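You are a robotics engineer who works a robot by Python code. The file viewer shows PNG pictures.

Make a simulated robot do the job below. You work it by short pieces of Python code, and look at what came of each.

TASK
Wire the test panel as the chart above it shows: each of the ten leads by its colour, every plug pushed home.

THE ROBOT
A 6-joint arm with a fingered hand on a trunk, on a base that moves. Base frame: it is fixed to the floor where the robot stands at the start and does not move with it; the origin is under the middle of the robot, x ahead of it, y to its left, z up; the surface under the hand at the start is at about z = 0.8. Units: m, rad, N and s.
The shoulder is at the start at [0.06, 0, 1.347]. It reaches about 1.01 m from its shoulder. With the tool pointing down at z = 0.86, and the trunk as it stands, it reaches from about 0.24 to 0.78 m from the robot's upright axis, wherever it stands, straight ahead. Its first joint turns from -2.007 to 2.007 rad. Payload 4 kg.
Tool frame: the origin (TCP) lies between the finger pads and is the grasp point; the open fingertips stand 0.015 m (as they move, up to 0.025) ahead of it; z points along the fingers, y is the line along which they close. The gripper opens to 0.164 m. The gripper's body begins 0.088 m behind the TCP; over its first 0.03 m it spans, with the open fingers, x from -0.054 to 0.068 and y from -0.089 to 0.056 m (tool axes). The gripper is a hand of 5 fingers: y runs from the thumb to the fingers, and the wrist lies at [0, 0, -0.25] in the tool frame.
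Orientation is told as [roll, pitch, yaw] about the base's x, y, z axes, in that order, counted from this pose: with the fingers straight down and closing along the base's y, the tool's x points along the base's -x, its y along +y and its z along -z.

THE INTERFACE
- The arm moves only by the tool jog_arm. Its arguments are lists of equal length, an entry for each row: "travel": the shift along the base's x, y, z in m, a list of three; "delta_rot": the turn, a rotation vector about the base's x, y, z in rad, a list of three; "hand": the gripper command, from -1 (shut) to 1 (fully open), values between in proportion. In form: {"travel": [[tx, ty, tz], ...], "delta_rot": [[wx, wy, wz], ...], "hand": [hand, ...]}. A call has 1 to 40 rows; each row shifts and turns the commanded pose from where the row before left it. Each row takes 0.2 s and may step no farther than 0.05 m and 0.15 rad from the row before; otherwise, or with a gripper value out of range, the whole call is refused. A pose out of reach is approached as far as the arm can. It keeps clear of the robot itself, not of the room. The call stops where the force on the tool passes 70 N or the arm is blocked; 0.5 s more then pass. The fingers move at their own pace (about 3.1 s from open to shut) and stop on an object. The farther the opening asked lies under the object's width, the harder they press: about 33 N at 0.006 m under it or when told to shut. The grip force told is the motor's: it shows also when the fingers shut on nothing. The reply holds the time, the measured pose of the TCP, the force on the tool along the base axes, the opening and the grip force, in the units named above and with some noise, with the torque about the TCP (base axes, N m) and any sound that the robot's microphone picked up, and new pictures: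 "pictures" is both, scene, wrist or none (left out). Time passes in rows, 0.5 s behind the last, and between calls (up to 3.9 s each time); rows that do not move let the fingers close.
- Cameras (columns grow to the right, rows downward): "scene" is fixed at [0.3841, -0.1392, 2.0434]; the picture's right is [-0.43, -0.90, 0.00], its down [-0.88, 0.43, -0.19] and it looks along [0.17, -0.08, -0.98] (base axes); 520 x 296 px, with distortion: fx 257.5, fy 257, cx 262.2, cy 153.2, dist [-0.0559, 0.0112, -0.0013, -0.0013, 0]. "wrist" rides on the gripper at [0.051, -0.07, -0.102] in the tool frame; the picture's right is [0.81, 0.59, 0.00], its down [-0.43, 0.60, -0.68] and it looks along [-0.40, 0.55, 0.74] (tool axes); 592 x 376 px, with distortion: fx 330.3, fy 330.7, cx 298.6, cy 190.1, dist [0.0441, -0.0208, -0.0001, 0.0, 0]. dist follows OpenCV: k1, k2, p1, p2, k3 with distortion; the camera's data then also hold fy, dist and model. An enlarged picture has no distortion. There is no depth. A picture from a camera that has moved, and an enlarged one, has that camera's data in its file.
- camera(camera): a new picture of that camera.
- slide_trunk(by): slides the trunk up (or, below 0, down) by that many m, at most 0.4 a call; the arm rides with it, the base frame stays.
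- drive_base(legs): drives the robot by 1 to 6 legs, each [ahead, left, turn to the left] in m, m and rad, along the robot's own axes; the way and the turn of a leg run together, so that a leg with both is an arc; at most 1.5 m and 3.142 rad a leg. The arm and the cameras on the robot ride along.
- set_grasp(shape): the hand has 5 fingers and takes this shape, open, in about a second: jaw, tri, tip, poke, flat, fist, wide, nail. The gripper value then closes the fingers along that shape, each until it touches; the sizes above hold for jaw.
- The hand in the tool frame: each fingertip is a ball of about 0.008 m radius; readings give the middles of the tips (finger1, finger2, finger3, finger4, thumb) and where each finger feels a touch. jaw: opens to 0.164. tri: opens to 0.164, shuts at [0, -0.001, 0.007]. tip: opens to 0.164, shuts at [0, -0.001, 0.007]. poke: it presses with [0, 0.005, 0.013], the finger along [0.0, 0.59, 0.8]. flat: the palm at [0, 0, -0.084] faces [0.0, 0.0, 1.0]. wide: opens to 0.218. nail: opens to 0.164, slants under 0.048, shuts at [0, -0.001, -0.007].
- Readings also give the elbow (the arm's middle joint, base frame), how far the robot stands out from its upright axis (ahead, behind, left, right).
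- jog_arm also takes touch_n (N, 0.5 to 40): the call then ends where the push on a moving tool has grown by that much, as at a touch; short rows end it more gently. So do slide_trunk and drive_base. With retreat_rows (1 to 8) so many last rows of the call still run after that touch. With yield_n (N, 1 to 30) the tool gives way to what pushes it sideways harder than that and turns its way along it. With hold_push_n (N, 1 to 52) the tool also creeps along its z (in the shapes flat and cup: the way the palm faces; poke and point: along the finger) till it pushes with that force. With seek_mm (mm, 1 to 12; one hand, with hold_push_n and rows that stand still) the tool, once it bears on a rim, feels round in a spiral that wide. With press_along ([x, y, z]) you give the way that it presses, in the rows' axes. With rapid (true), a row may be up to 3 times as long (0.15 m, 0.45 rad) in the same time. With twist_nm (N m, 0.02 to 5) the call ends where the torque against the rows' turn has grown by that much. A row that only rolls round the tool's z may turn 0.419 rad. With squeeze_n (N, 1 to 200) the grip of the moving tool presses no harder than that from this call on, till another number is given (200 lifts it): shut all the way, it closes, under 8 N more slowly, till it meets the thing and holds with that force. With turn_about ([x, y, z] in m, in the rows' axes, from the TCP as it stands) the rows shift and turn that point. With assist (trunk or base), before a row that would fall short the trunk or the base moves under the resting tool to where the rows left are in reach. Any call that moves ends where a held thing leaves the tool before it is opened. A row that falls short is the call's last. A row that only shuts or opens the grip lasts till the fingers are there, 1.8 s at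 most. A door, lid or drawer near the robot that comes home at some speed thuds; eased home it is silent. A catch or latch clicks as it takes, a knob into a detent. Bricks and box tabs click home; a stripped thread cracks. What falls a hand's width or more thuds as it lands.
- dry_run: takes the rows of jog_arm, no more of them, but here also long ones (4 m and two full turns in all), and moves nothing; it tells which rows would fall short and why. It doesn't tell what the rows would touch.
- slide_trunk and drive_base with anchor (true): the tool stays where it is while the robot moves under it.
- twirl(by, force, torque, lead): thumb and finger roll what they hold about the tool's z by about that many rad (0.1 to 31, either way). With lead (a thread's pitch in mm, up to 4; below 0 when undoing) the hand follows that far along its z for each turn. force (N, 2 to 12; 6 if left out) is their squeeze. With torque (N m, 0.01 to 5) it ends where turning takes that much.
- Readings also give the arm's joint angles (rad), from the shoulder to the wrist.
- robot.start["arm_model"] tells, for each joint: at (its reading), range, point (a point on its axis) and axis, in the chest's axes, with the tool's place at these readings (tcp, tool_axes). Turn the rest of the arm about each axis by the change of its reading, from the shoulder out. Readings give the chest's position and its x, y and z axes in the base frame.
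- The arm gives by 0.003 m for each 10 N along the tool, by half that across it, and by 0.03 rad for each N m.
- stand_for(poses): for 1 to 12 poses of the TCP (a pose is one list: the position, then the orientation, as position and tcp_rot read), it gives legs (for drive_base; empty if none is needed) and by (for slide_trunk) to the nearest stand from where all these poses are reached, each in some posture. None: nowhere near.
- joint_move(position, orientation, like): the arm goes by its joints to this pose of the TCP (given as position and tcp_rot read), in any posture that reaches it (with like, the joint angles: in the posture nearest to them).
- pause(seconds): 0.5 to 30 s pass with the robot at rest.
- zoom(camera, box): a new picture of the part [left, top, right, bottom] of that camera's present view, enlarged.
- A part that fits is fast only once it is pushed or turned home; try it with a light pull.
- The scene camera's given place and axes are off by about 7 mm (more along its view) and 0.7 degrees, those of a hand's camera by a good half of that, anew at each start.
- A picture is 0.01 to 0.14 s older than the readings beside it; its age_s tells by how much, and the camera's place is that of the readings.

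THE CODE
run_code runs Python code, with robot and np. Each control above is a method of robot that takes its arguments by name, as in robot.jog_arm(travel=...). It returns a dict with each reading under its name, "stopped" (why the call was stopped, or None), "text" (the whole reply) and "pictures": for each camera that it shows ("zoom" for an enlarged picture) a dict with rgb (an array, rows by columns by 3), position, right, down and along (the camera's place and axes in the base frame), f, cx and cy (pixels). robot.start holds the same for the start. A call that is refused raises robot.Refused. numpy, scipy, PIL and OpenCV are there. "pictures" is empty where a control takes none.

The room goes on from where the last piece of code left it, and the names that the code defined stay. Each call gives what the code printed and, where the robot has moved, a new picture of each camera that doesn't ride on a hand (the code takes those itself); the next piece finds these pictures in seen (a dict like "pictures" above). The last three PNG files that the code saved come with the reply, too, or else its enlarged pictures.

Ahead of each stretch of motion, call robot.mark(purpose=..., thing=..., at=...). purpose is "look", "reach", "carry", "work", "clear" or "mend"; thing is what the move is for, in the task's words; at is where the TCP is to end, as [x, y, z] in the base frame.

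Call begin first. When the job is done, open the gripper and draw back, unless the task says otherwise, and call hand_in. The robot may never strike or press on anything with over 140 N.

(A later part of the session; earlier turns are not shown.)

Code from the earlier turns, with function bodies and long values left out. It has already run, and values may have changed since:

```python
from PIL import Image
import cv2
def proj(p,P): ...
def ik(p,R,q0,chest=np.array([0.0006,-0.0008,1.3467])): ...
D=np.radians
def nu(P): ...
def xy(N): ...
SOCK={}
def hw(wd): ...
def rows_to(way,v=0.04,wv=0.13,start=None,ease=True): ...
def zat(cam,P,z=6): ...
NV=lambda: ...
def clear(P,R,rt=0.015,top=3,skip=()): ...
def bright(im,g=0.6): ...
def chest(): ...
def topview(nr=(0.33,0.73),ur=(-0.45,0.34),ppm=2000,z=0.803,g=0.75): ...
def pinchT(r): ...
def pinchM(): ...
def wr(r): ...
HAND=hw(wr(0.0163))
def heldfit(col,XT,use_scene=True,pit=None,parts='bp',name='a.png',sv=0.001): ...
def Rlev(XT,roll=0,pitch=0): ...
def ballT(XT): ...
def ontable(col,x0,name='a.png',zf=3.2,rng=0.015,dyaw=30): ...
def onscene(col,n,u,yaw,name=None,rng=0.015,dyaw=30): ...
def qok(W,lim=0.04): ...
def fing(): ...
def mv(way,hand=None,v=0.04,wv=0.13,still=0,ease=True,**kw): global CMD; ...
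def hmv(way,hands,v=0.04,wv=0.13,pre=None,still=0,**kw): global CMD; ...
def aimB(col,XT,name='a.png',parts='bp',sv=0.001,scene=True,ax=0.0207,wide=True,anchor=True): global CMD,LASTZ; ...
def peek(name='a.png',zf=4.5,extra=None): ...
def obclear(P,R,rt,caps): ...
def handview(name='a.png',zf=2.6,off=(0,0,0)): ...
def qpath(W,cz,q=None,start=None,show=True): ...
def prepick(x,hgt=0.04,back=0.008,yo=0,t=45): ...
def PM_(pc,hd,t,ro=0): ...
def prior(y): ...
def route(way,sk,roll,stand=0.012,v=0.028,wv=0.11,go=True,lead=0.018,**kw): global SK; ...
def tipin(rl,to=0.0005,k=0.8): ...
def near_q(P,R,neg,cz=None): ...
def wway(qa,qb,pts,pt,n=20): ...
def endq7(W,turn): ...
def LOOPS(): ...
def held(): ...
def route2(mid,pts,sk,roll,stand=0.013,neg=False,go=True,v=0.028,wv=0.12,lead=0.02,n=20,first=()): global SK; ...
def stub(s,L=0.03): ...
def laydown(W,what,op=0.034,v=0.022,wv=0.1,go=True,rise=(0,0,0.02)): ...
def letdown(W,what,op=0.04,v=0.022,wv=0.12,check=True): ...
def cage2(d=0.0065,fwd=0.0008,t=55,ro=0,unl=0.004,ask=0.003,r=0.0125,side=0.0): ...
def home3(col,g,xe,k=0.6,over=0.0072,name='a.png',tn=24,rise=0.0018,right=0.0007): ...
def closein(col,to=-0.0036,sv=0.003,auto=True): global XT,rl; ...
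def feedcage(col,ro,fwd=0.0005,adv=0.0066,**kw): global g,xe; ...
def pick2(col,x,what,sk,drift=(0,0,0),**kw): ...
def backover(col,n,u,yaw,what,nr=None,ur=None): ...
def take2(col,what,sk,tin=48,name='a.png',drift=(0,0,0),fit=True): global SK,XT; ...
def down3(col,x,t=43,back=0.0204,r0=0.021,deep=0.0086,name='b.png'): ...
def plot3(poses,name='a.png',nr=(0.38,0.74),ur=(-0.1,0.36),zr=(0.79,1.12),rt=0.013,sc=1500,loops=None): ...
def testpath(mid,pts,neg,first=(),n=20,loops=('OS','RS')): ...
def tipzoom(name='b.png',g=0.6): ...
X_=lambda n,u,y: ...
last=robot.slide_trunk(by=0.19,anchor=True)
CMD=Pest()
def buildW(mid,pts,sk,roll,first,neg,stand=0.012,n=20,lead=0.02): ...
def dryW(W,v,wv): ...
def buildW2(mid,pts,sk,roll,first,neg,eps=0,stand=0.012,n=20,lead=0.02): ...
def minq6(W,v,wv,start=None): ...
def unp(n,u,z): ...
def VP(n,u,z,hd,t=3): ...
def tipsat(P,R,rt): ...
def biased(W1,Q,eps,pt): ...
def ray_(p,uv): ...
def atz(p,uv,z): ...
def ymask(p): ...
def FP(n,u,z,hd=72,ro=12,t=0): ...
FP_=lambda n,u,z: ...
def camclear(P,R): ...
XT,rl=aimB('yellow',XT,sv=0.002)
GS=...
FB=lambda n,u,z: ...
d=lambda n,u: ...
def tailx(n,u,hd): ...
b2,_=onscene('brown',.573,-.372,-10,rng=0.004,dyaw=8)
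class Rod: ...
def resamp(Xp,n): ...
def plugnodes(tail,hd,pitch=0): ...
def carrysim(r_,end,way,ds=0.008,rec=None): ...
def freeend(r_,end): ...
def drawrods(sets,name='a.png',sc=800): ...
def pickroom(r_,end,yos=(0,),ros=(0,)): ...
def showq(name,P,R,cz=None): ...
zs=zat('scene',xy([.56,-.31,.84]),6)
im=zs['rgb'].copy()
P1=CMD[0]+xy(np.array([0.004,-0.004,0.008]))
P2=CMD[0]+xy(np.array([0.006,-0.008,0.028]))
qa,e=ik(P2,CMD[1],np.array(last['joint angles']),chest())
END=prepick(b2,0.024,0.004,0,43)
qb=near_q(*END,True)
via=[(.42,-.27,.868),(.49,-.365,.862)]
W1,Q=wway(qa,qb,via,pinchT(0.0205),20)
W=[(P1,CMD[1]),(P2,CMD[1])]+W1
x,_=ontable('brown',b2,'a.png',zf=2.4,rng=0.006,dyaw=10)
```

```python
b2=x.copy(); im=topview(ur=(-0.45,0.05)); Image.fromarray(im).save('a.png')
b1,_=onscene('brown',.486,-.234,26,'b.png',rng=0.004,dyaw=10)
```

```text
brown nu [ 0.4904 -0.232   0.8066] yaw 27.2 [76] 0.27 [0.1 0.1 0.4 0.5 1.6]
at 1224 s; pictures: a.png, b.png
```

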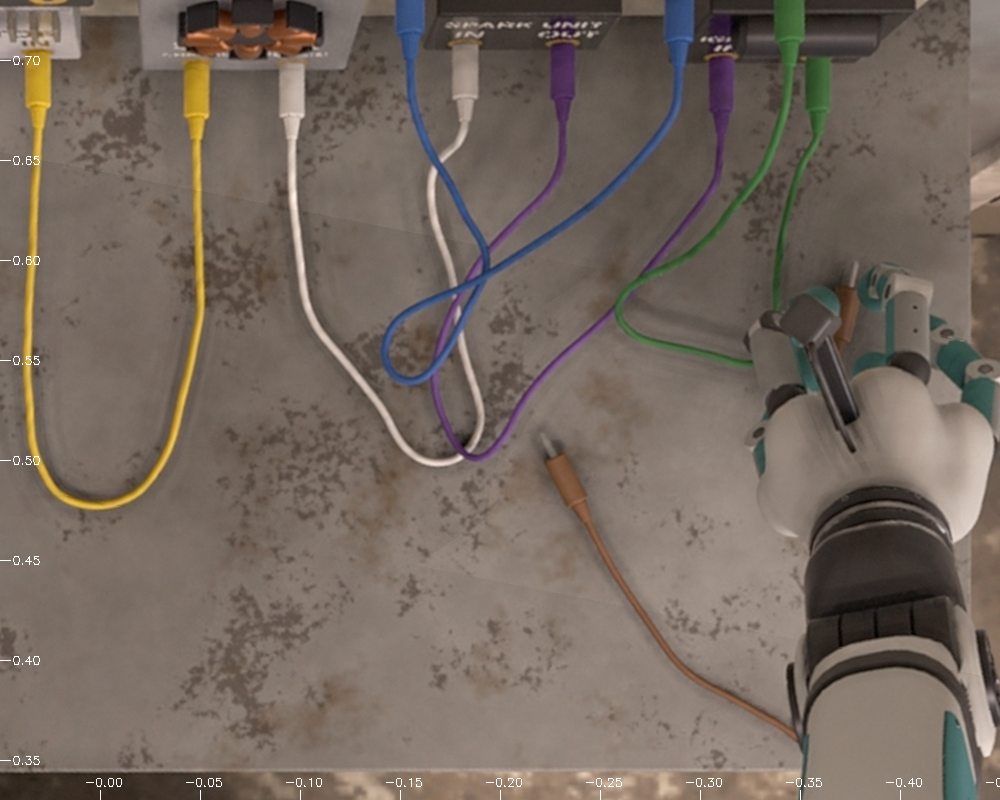

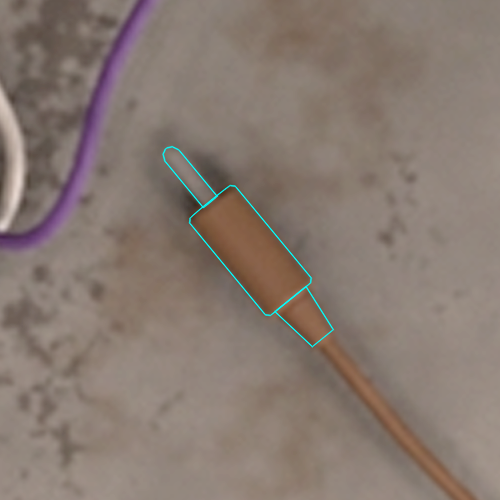

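```python
robot.mark(purpose='reach',thing='brown lead, first plug',at=prepick(b2,0,0,0,43)[0].tolist())
ok,x2=pick2('brown',b2,'brown lead, first plug','keyO',drift=(-0.005,-0.002,0),back=0.0201); print(ok)
```

```text
t 1226.2 nu [ 0.56   -0.3677  0.8215] F [-3.4  0.1  9.1] stop None []
r [21.4 21.8 17.3 17.7 21.2] z [7.1 5.9 5.3 5.  7.4] pair gap 22.8 w 0.0264 g 0.0 touch(fwd,left,up) 3:[ -1.6 -11.   -9.6] 4:[-0.8 10.8 -9.9]
brown nu [ 0.5724 -0.3705  0.8063] d [-1.2  0.3 -0.2] yaw -13.3 pitch -0.7 [29] 0.14 [0.1 0.2 0.4 0.7 1.5]
rel [-18.9  -0.1   2.3] Fz 9.1
1 [ 7.5  0.6 24.6] z 830.9
2 [ -3.5 -20.7  15.8] z 822.2
3 [-18.7 -11.5   2.1] z 808.7
4 [-19.1  11.3   2.1] z 808.7
5 [-3.4 20.1 13.8] z 820.2
t 1227.3 nu [ 0.5617 -0.3674  0.8164] F [-1.9  0.6  6.4] stop None []
r [10.1 11.8 10.4 11.9 13.1] z [4.3 6.1 4.7 4.1 5.7] pair gap 17.8 w 0.0134 g 5.0 touch(fwd,left,up) 3:[ 1.4 -6.4 -1.7] 4:[ 1.7  5.5 -1.9]
t 1232.5 nu [ 0.5616 -0.3675  0.8167] F [-1.9  0.3  5.1] stop None []
r [ 9.5 11.8 10.4 11.3 13.1] z [3.8 6.1 4.7 5.8 5.7] pair gap 17.3 w 0.0119 g 5.0 touch(fwd,left,up) 3:[ 2.5 -6.6 -0.9] 4:[ 1.8  5.6 -1.3]
t 1234.8 nu [ 0.5554 -0.3689  0.8343] F [ 0.3 -0.4 -0.4] stop None []
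r [ 9.  11.7 12.1 11.  12.2] z [5.3 6.2 5.9 6.4 6.8] pair gap 16.7 w 0.0094 g 5.0 touch(fwd,left,up) 3:[ 2.  -5.8  0.3] 4:[ 2.7  5.5 -0.1]
held: yaw -15.5 pitch -8.1 pinch [-18.6  -0.5   1. ] [29, 33] 0.35 [0.2 0.4 0.8 0.5 1. ] [ 0.6 -0.4  0.2]
in-hand pitch 51.0
True
at 1235 s; pictures: scene, b.png, a.png
```

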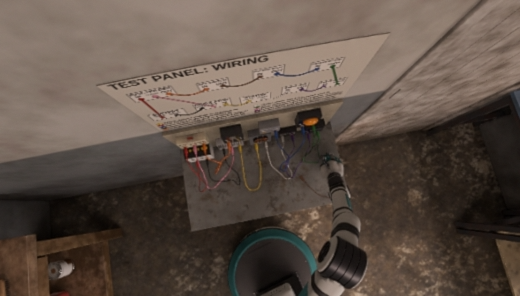

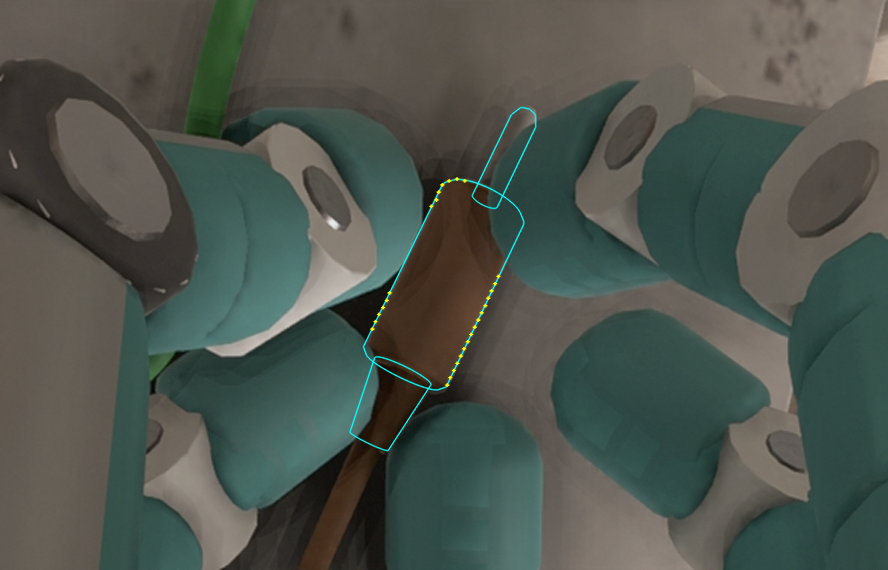

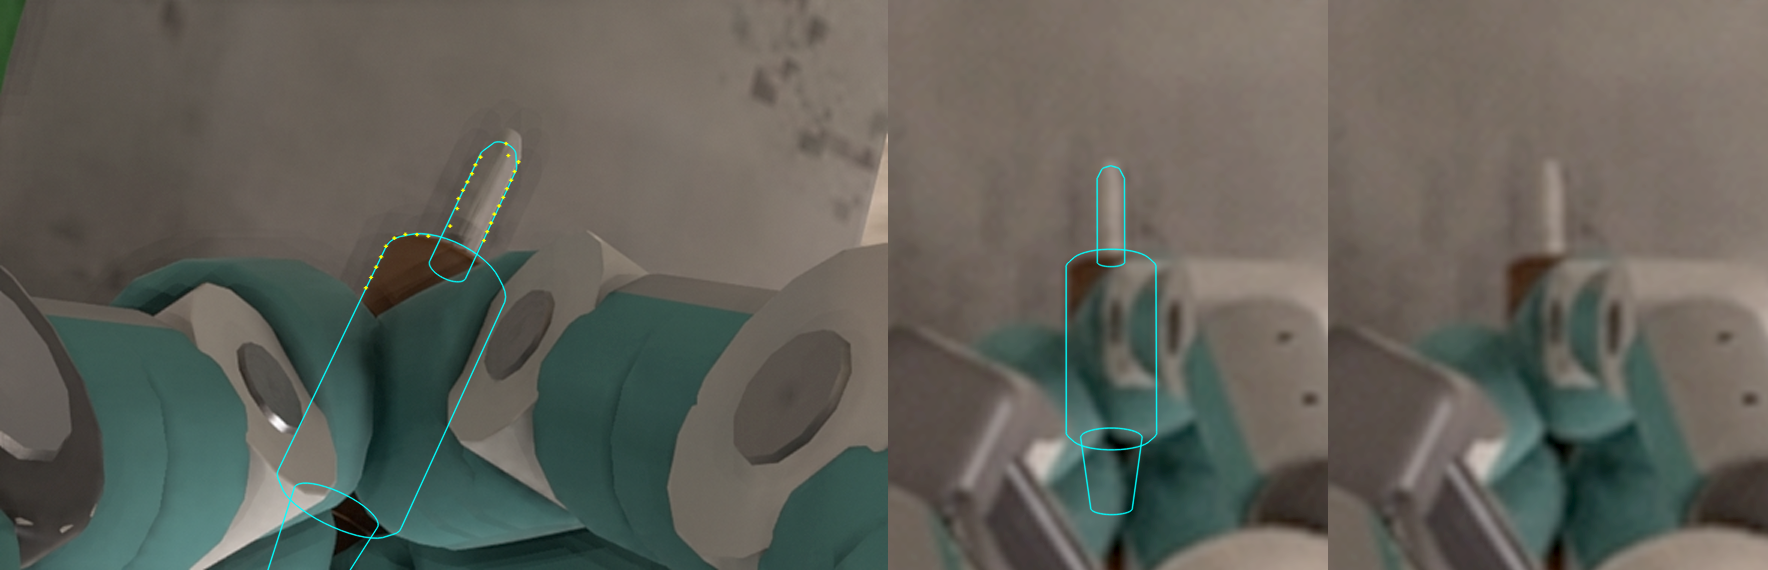

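```python
print(nu(CMD[0]+CMD[1]@pinchM()),last['grasp_force'],last['touch'])
way=[((.525,-.372,.865),-10,46,0),((.465,-.33,.935),0,48,0),((.435,-.19,.965),15,48,0),((.43,-.05,.96),32,48,0),((.43,.05,.95),38,48,0)]
W=[PM_(*w) for w in way]; ps=rows_to(W,0.015,0.1,start=CMD)[2]
print('clear',min(clear(P,R,0.012,1)[0] for P,R in ps[2:]),[(k,min(obclear(P,R,0.012,S) for P,R in ps[1:])) for k,S in LOOPS().items()],qok(W)); qpath(W,chest()[2]); print(dryW(W,0.026,0.11))
```

```text
[ 0.5537 -0.3687  0.8244] 5.0 [None, None, [-0.0042, 0.0077, 0.0074], [-0.0075, -0.0031, 0.0081], None]
clear (43.2, 'table', 'f3.0') [('BS', (94.8, 'cam')), ('OS', (146.7, 'f1.0')), ('GS', (23.6, 'f5.0')), ('KS', (155.1, 'f3.0')), ('VS', (78.7, 'f5.1')), ('RS', (172.9, 'f5.0')), ('PS', (146.4, 'f5.0'))] True
    [ 1.02  0.92  0.    1.79 -1.02 -0.5   2.4 ] min|q6| 0.42
    [ 1.11  0.68  0.    2.04 -1.28 -0.63  2.44] min|q6| 0.52
    [ 1.    0.48  0.    2.32 -1.34 -0.7   2.34] min|q6| 0.64
    [ 0.76  0.45  0.    2.43 -1.31 -0.74  2.23] min|q6| 0.71
    [ 0.5   0.46  0.    2.49 -1.09 -0.73  2.12] min|q6| 0.73
(23, 'every row is in reach', -7)
at 1237 s; pictures: scene
```

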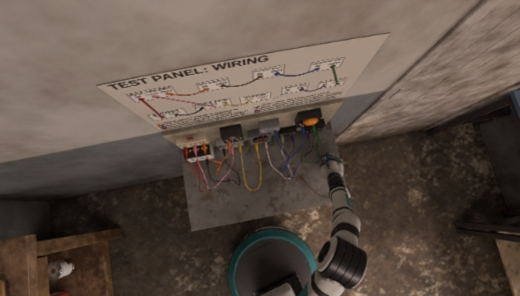

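```python
robot.mark(purpose='carry',thing='brown lead, first plug',at=(SOCK['keyO']-NV()*0.05).tolist())
mv(W,v=0.026,wv=0.11); fing(); print(held())
im=topview(ur=(-0.45,0.2),ppm=1800); Image.fromarray(im).save('a.png'); handview('b.png')
```

```text
t 1242.0 nu [0.4304 0.0511 0.9592] err [-0.1  0.4 -0.9] F [-0.8  0.2  0.3] stop None []
r [ 8.4 10.5 10.6 11.  12.2] z [3.8 6.  6.1 6.4 6.8] pair gap 15.9 w 0.0094 g 8.0 touch(fwd,left,up) 3:[ 2.2 -5.7 -0.2] 4:[2.5 5.3 0.1]
True
at 1244 s; pictures: scene, a.png, b.png
```

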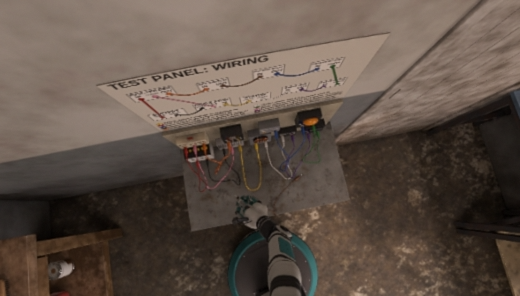

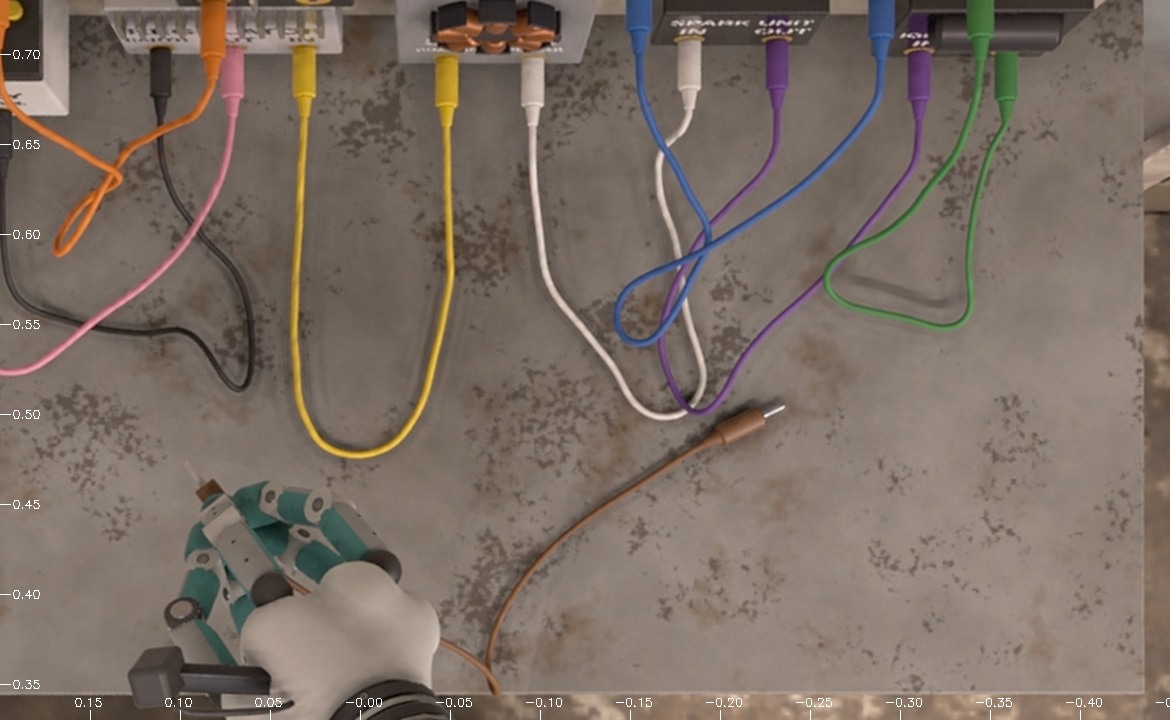

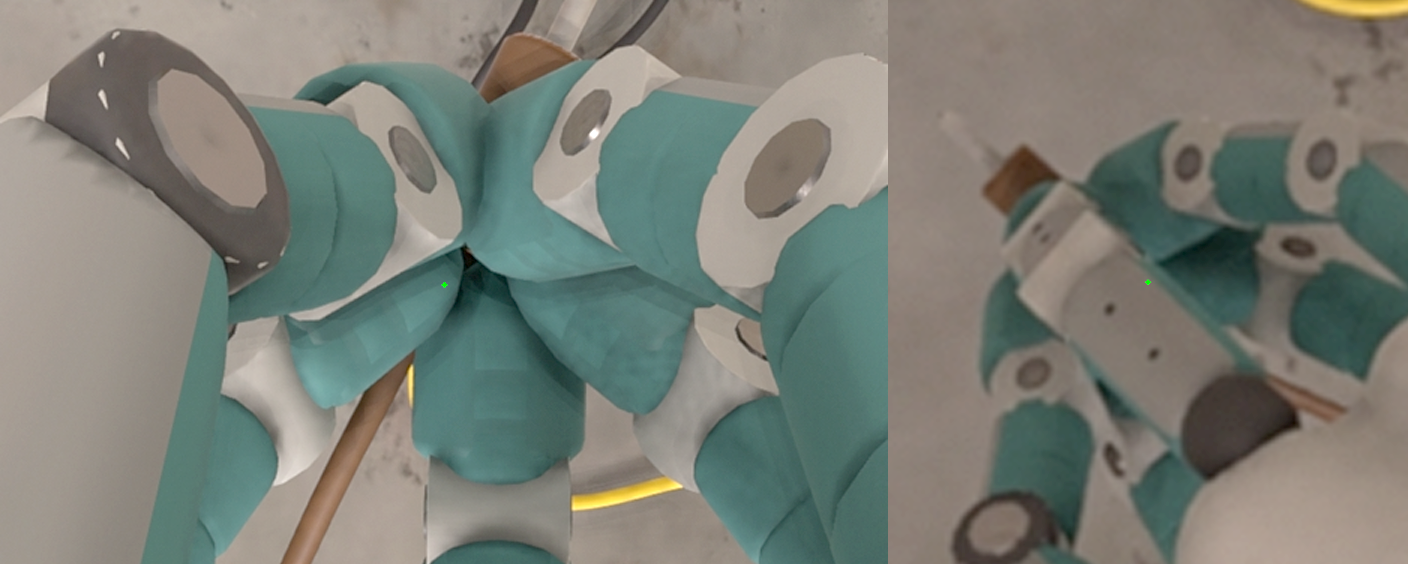

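```python
im=topview(nr=(0.25,0.55),ur=(-0.3,0.15),ppm=2500); Image.fromarray(im).save('a.png')
w=robot.camera(camera='wrist')['pictures']['wrist']; Image.fromarray(cv2.resize(bright(w['rgb'],0.8),None,fx=2,fy=2,interpolation=cv2.INTER_CUBIC)).save('b.png')
b1,_=onscene('brown',.495,-.212,-65,None,rng=0.006,dyaw=12)
XT=heldfit('brown',XT,True,name='c.png'); print('in-hand pitch',round(np.degrees(np.arcsin(XT[5])),1))
```

```text
brown nu [ 0.4933 -0.2112  0.8066] yaw -64.8 [74] 0.43 [0.1 0.2 0.4 0.4 1.7]
held: yaw 37.7 pitch 4.3 pinch [-17.5  -0.    0.7] [36, 26] 0.47 [0.4 0.1 0.7 0.5 1.1] [0.3 2.9 0.2]
in-hand pitch 43.8
at 1251 s; pictures: a.png, b.png, c.png
```

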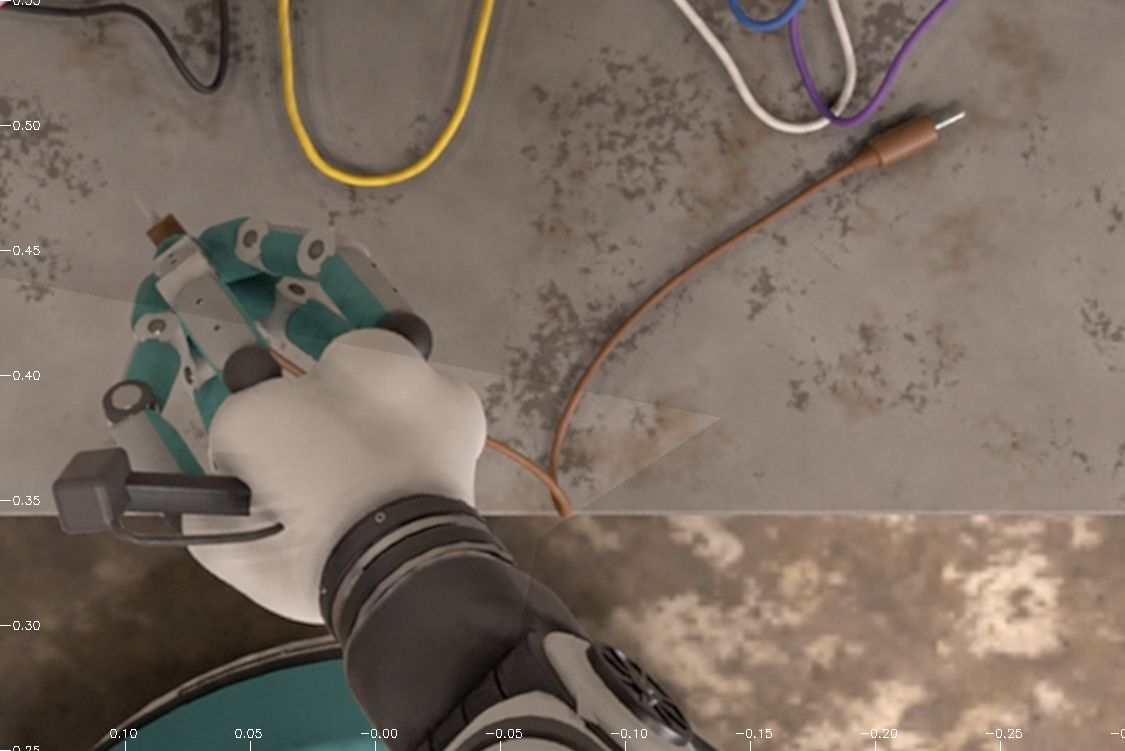

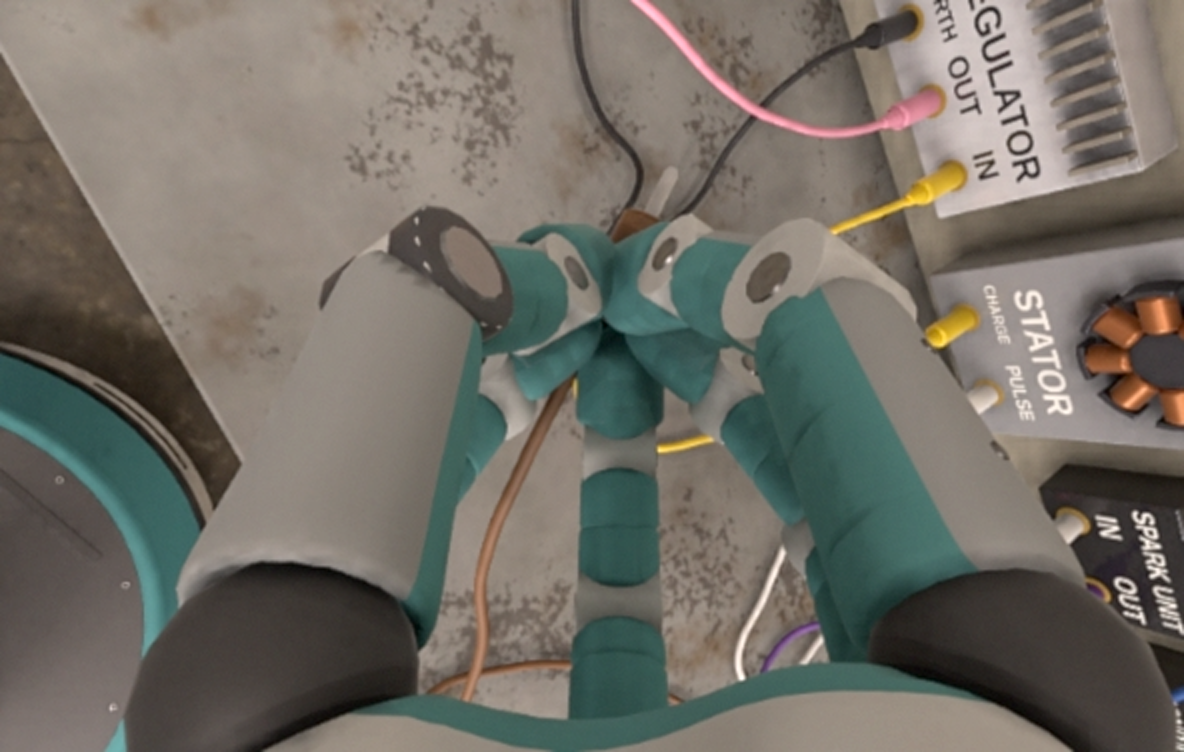

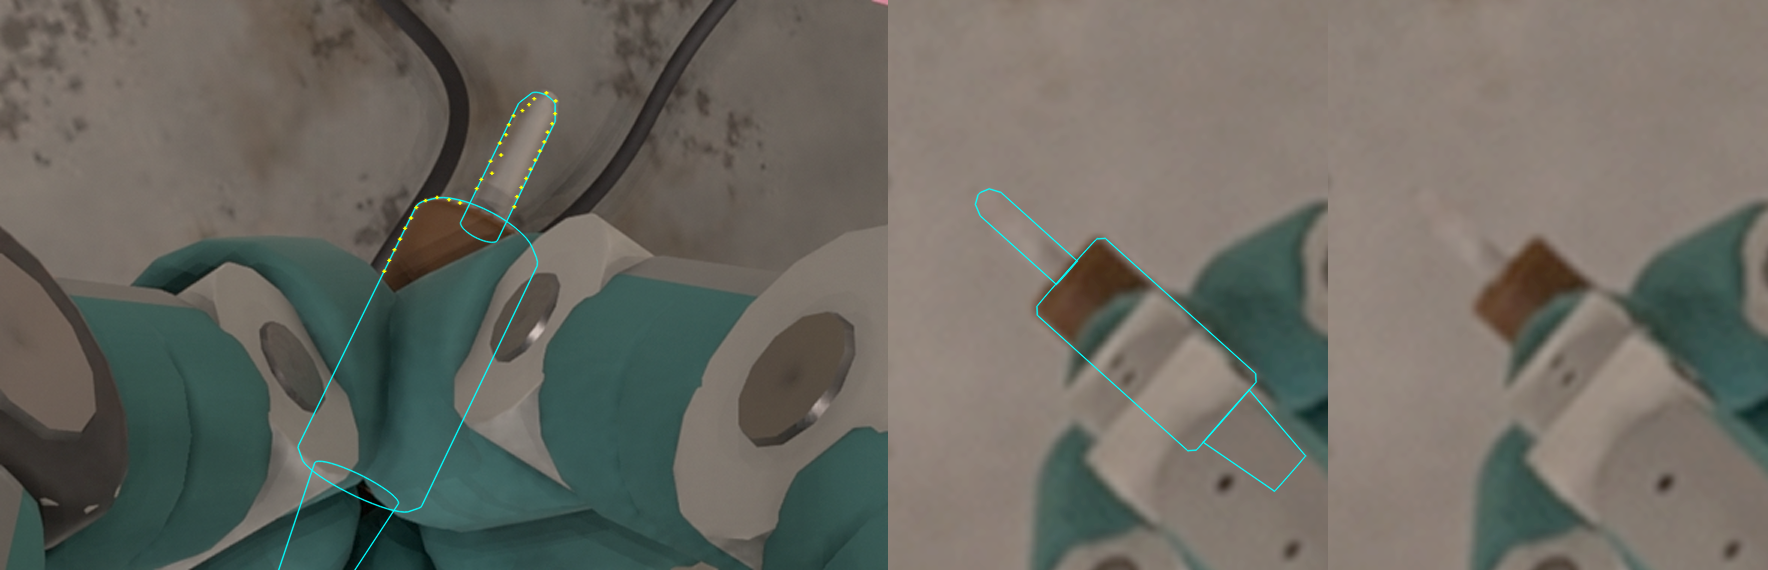

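```python
way=[((.405,.13,.925),52,44,0),((.385,.215,.91),62,44,0)]
W=[PM_(*w) for w in way]; ps=rows_to(W,0.015,0.1,start=CMD)[2]
print('clear',min(clear(P,R,0.012,1)[0] for P,R in ps[2:]),[(k,min(obclear(P,R,0.012,S) for P,R in ps[1:])) for k,S in LOOPS().items()]); ok=qok(W); qpath(W,chest()[2])
if ok:
    robot.mark(purpose='carry',thing='brown lead, first plug (draws the other plug into the open)',at=W[-1][0].tolist())
    mv(W,v=0.022,wv=0.1); fing(); print(held())
    zs=zat('scene',xy([.44,-.02,.82]),3); Image.fromarray(cv2.resize(bright(zs['rgb'],0.75),None,fx=2.5,fy=2.5,interpolation=cv2.INTER_CUBIC)).save('a.png')
```

```text
clear (98.7, 'table', 'f3.0') [('BS', (210.1, 'f3.2')), ('OS', (130.7, 'f2.0')), ('GS', (304.4, 'f3.2')), ('KS', (150.1, 'f3.0')), ('VS', (250.8, 'f3.2')), ('RS', (111.9, 'f2.1')), ('PS', (99.5, 'f2.1'))]
    [ 0.32  0.51  0.    2.46 -1.14 -0.68  2.11] min|q6| 0.68
    [ 0.1   0.57  0.    2.42 -1.07 -0.69  2.08] min|q6| 0.68
t 1253.6 nu [0.3856 0.2163 0.9214] err [0.  0.6 1.9] F [-0.1  0.3  0.8] stop None []
r [ 8.4 10.5 10.6 11.  12.2] z [3.8 6.  6.1 6.4 6.8] pair gap 15.9 w 0.0092 g 8.1 touch(fwd,left,up) 3:[ 0.8 -5.2  0.7] 4:[ 2.9  4.4 -0.1]
True
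at 1254 s; pictures: scene, a.png
```

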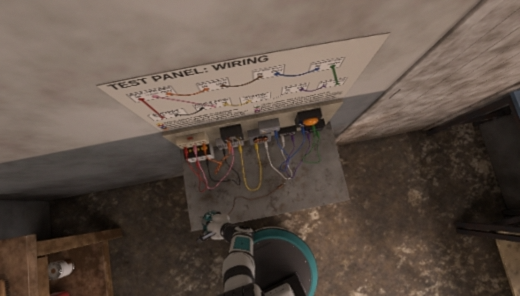

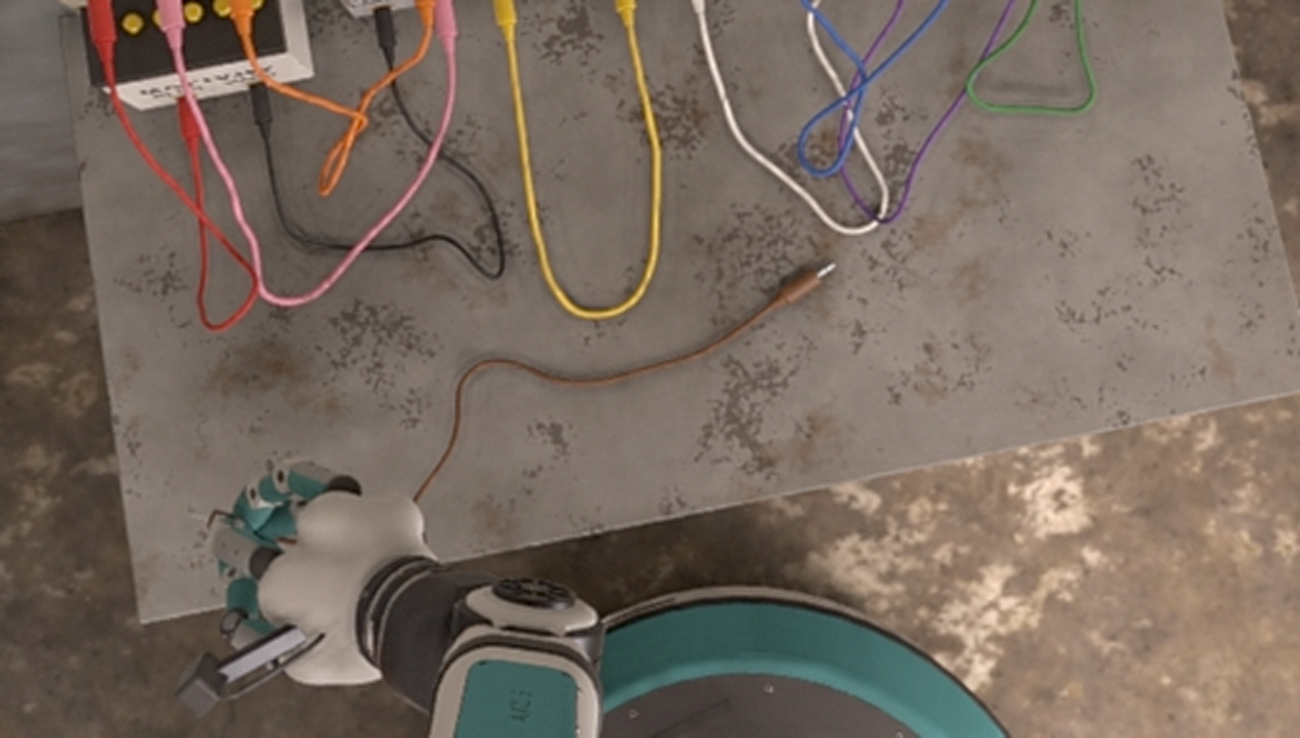

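```python
b1,_=onscene('brown',.475,-.13,-68,None,rng=0.012,dyaw=20)
XT=heldfit('brown',XT,True,name='c.png'); print('in-hand pitch',round(np.degrees(np.arcsin(XT[5])),1))
way=[((.43,.12,.965),42,44,0),((.50,.035,.998),14,44,6)]
route(way,'keyO',10,stand=0.012,go=False)
Ri=Rlev(XT,D(10)); tg=SOCK['keyO']-NV()*0.012-Ri@ballT(XT); print([camclear(tg+NV()*d,Ri) for d in (0,0.015,0.027)],np.round(near_q(tg+NV()*0.02,Ri,True),2))
```

```text
brown nu [ 0.4705 -0.1243  0.8065] yaw -67.3 [75] 0.36 [0.1 0.2 0.4 0.4 1.7]
held: yaw 60.0 pitch -1.1 pinch [-17.8  -0.3   1. ] [36, 21] 0.42 [0.4 0.1 0.7 0.4 1. ] [-0.   1.6  0.4]
in-hand pitch 45.1
clear (20.5, 'keyk', 'f1.1') blue (90.2, 'f2.2') orange (25.2, 'f5.0') in [(13.1, 'keyk', 'f5.1'), (13.3, 'key', 'f1.1')]
    [ 0.28  0.37  0.    2.48 -1.05 -0.59  2.25] min|q6| 0.59
    [ 0.37  0.33  0.    2.38 -0.86 -0.43  2.5 ] min|q6| 0.43
    [ 0.33  0.5   0.    2.1  -0.73 -0.31  2.63] min|q6| 0.31
    [ 0.33  0.53  0.    2.04 -0.78 -0.29  2.68] min|q6| 0.29
[[(65.9, 'keyk'), (81.7, 'key')], [(56.6, 'keyk'), (70.1, 'key')], [(50.6, 'keyk'), (61.6, 'key')]] [ 0.33  0.56  0.    1.97 -0.85 -0.27  2.76]
at 1257 s; pictures: c.png
```

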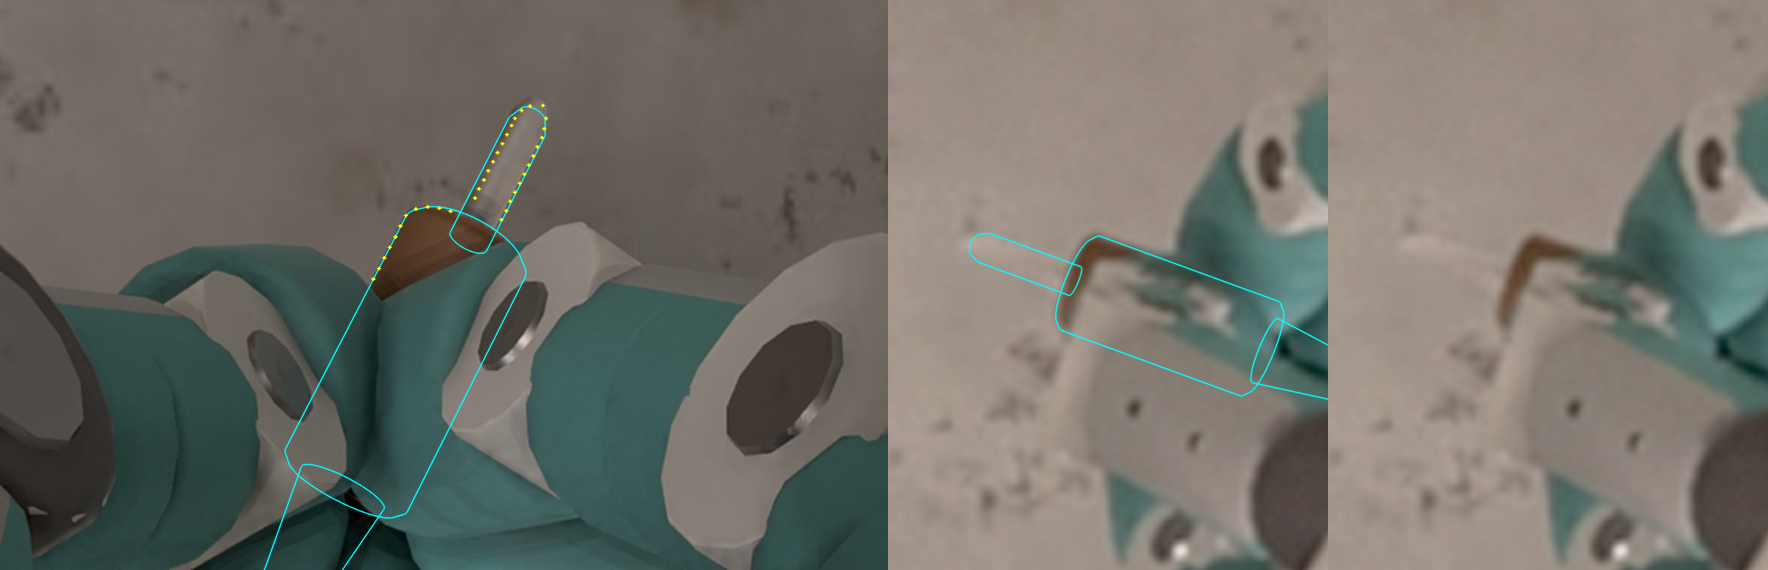

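```python
robot.mark(purpose='carry',thing='brown lead, first plug',at=tg.tolist())
ok=route(way,'keyO',10,stand=0.012,v=0.024,wv=0.1); print(ok)
if ok: XT,rl=aimB('brown',XT,sv=0.003); print(rl)
```

```text
clear (20.5, 'keyk', 'f1.1') blue (90.2, 'f2.2') orange (25.2, 'f5.0') in [(13.1, 'keyk', 'f5.1'), (13.3, 'key', 'f1.1')]
t 1261.2 nu [0.626  0.0122 1.0101] err [ 0.5 -2.2 -1.5] F [-0.3  0.8 -0.8] stop None []
r [ 8.4 10.5 10.6 11.  12.2] z [3.8 6.  6.1 6.4 6.8] pair gap 15.9 w 0.0092 g 7.8 touch(fwd,left,up) 3:[ 2.4 -5.4 -0.3] 4:[ 2.3  4.6 -0.8]
True
cands [(np.float64(29.1), [-1.6, -2.6]), (np.float64(29.1), [-1.7, -2.7]), (np.float64(29.1), [-1.7, -2.7]), (np.float64(28.6), [-1.9, -4.3]), (np.float64(21.6), [2.6, 10.3])]
ring [-0.9 -0.1 -0.5] 95 scene [-0.1  0.6 -0. ] 0.75 | ball rel [-9.1 -1.8 -1.7] yaw -0.1 pitch 5.9 pinch [-19.1   0.4   7.1] [38, 35] 0.33 [0.3 0.2 1.  0.3 1.3] sh [-0.  -0.1 -0. ]
[-0.0091 -0.0018 -0.0017]
at 1261 s; pictures: scene, a.png
```

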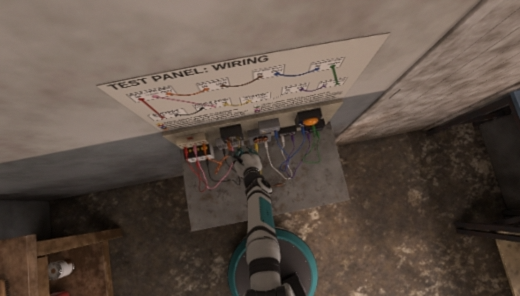

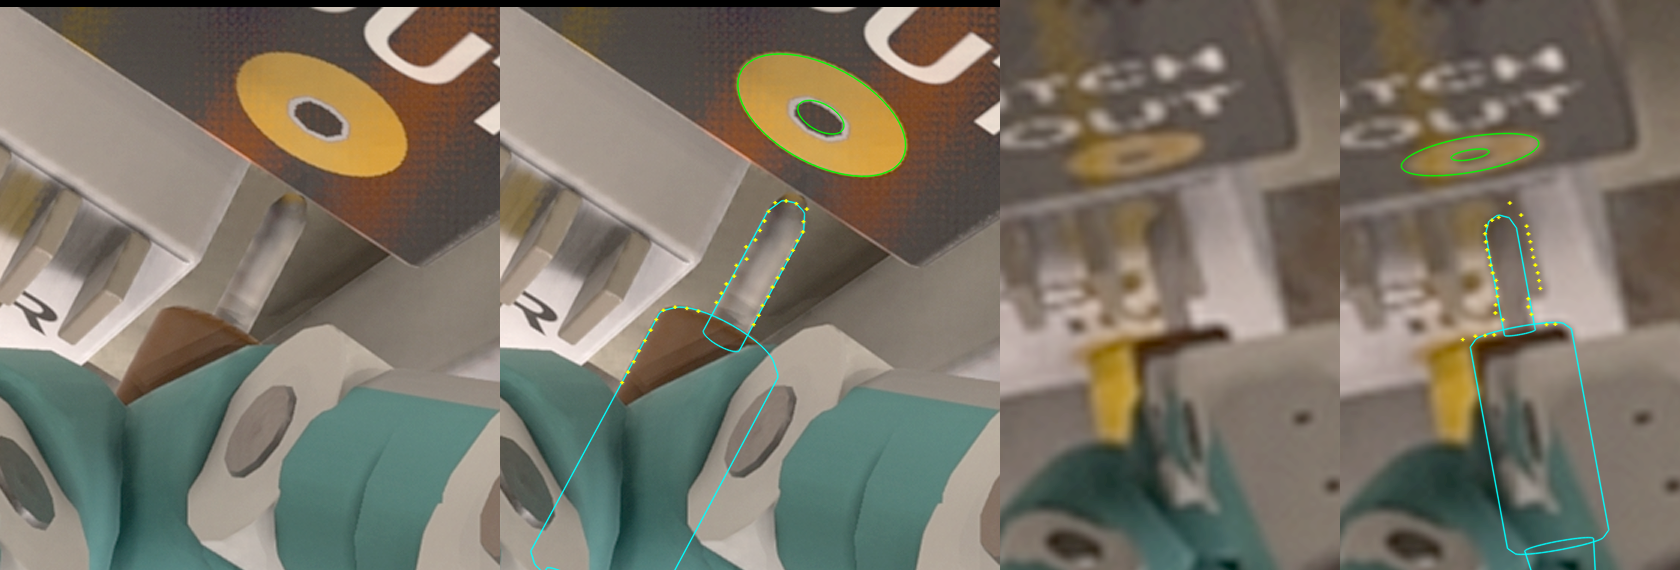

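```python
robot.mark(purpose='work',thing='brown plug into KEY SWITCH OUT',at=(CMD[0]+NV()*0.022).tolist())
closein('brown',auto=False); print(rl); fing()
```

```text
t 1262.1 nu [0.6314 0.0148 1.0122] err [-0.7 -0.6 -1. ] F [ 0.3 -0.7 -0.6] stop None []
cands [(np.float64(34.2), [-1.3, -2.5])]
ring [-0.4 -0.5 -0.1] 79 scene [-0.4  0.4 -0.1] 0.76 | ball rel [-4.1  0.5  0.1] yaw -0.1 pitch 2.8 pinch [-18.9   0.2   4.3] [37, 34] 0.29 [0.3 0.2 0.9 0.3 1.3] sh [-0. -0. -0.]
[-0.0041  0.0005  0.0001]
r [ 8.4 10.5 10.6 11.  12.2] z [3.8 6.  6.1 6.4 6.8] pair gap 15.9 w 0.0092 g 8.3 touch(fwd,left,up) 3:[ 1.6 -6.4 -0.6] 4:[ 2.4  5.2 -0. ]
at 1262 s; pictures: scene, b.png
```

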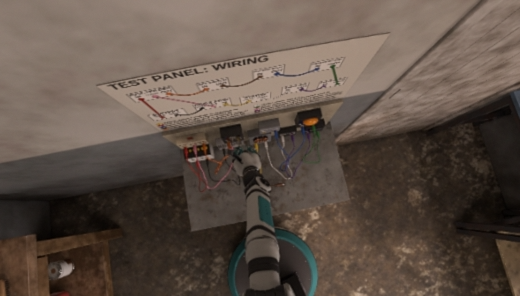

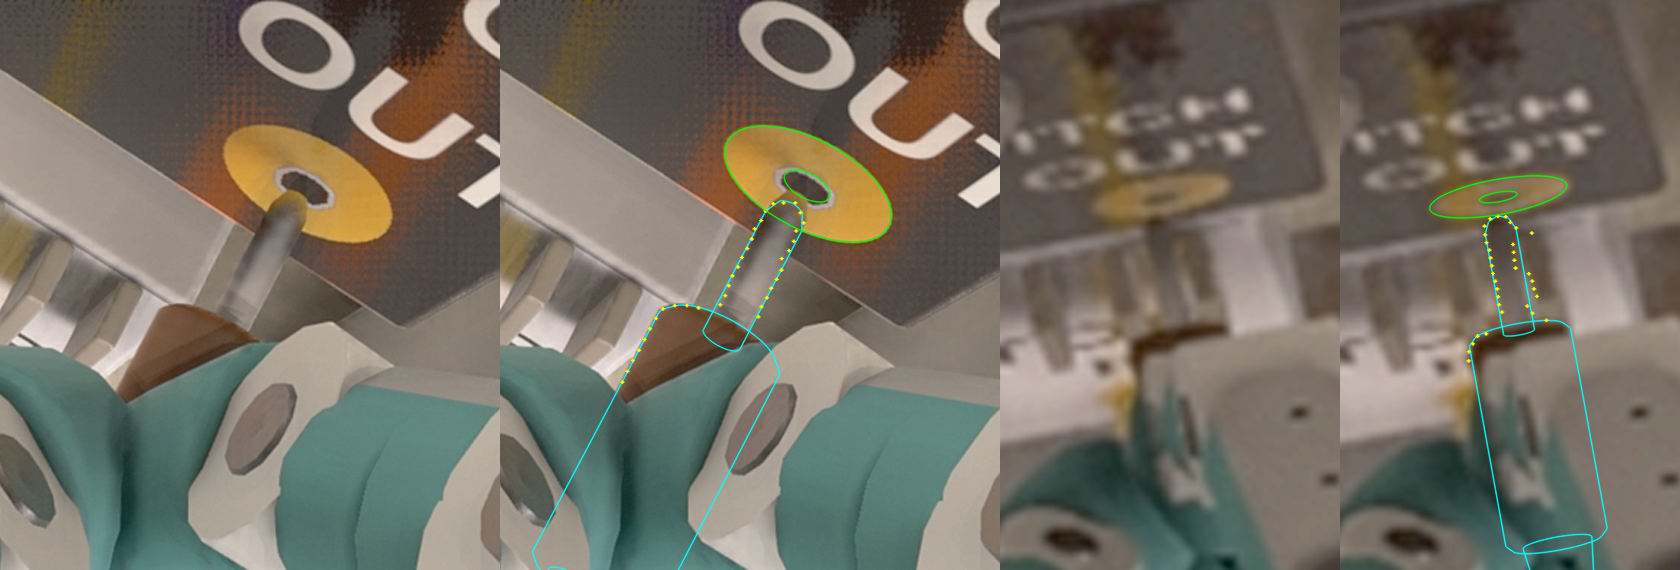

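```python
tipin(rl,k=0.85); peek('a.png'); print(nu(np.array(last['contact_force'])))
```

```text
t 1265.5 nu [0.6345 0.0143 1.012 ] err [-2.2 -0.9 -0.8] F [-2.7  0.3 -0.1] stop None []
r [ 8.4  9.5 10.6 11.  11.1] z [3.8 6.6 6.1 6.4 6.1] pair gap 15.9 w 0.0092 g 8.1 touch(fwd,left,up) 3:[ 1.2 -5.8 -1. ] 4:[ 1.4  5.2 -0.9]
[-2.67    0.3477 -0.1   ]
at 1266 s; pictures: scene, a.png
```

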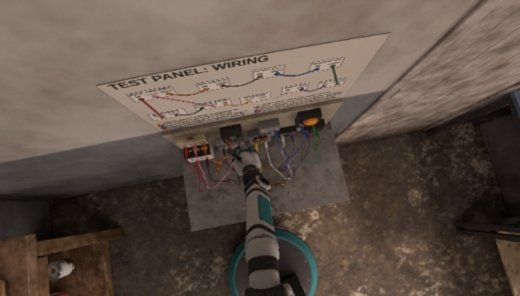

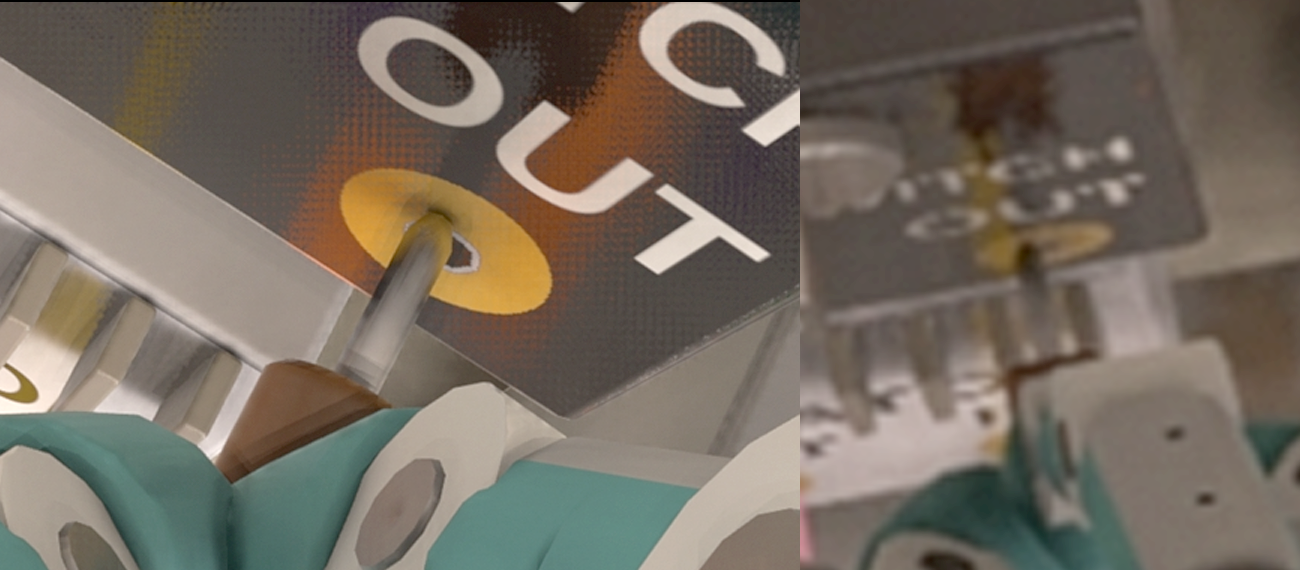

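```python
XT_,rl_=aimB('brown',XT,'b.png',wide=False,sv=0.003); print(rl_); tipzoom()
```

```text
cands [(np.float64(34.9), [-1.0, -2.9])]
ring [ 1.5 -0.4  0.8] 74 scene [-0.4  0.4 -0.1] 0.77 | ball rel [-2.   1.5  2. ] yaw 1.2 pitch 7.2 pinch [-17.9   0.2   4.7] [38, 35] 0.37 [0.3 0.2 0.9 0.4 1.4] sh [-0.   0.1 -0. ]
[-0.002   0.0015  0.002 ]
at 1270 s; pictures: b.png
```

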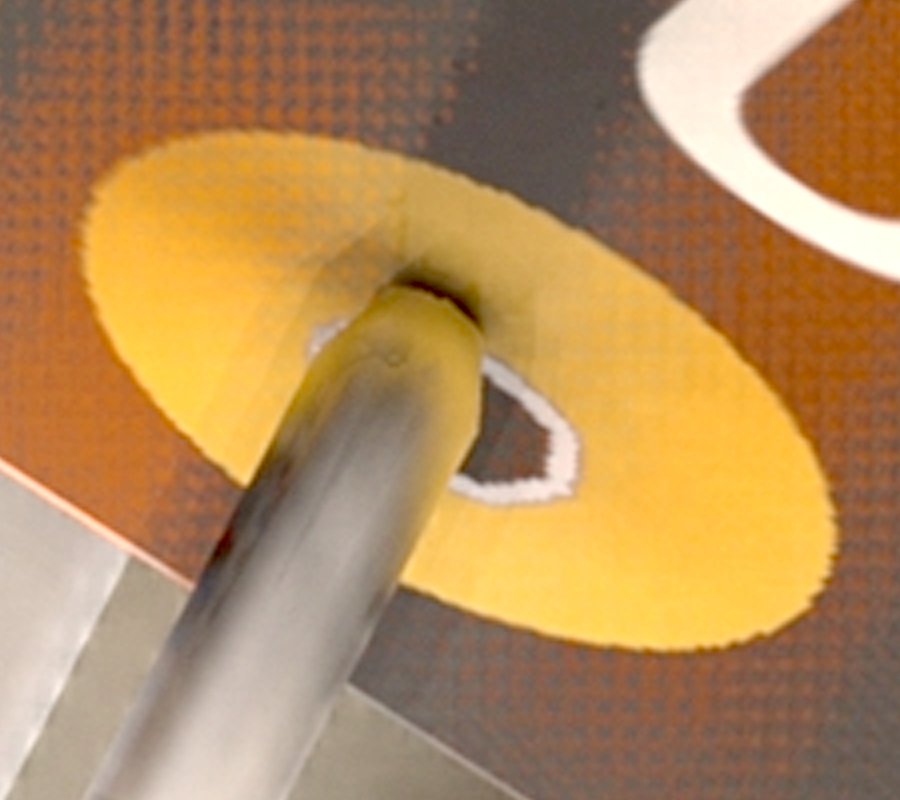

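```python
mv([(CMD[0]+xy([-0.0014,-0.0006,-0.0008]),CMD[1]),(CMD[0]+xy([-0.0012,-0.0013,-0.0019]),CMD[1]),(CMD[0]+xy([0.0002,-0.0013,-0.0019]),CMD[1])],v=0.0014,ease=False); fing(); peek('a.png'); print(nu(np.array(last['contact_force'])))
```

```text
t 1272.7 nu [0.6341 0.0127 1.0106] err [-1.3 -1.7  0.5] F [-2.4 -0.1 -1.3] stop None []
r [ 8.4  9.5 10.6 11.  11.1] z [3.8 6.6 6.1 6.4 6.1] pair gap 15.9 w 0.0092 g 8.0 touch(fwd,left,up) 3:[ 2.4 -4.9 -0.6] 4:[ 2.8  5.3 -1.9]
[-2.3521 -0.0869 -1.3   ]
at 1273 s; pictures: scene, a.png
```

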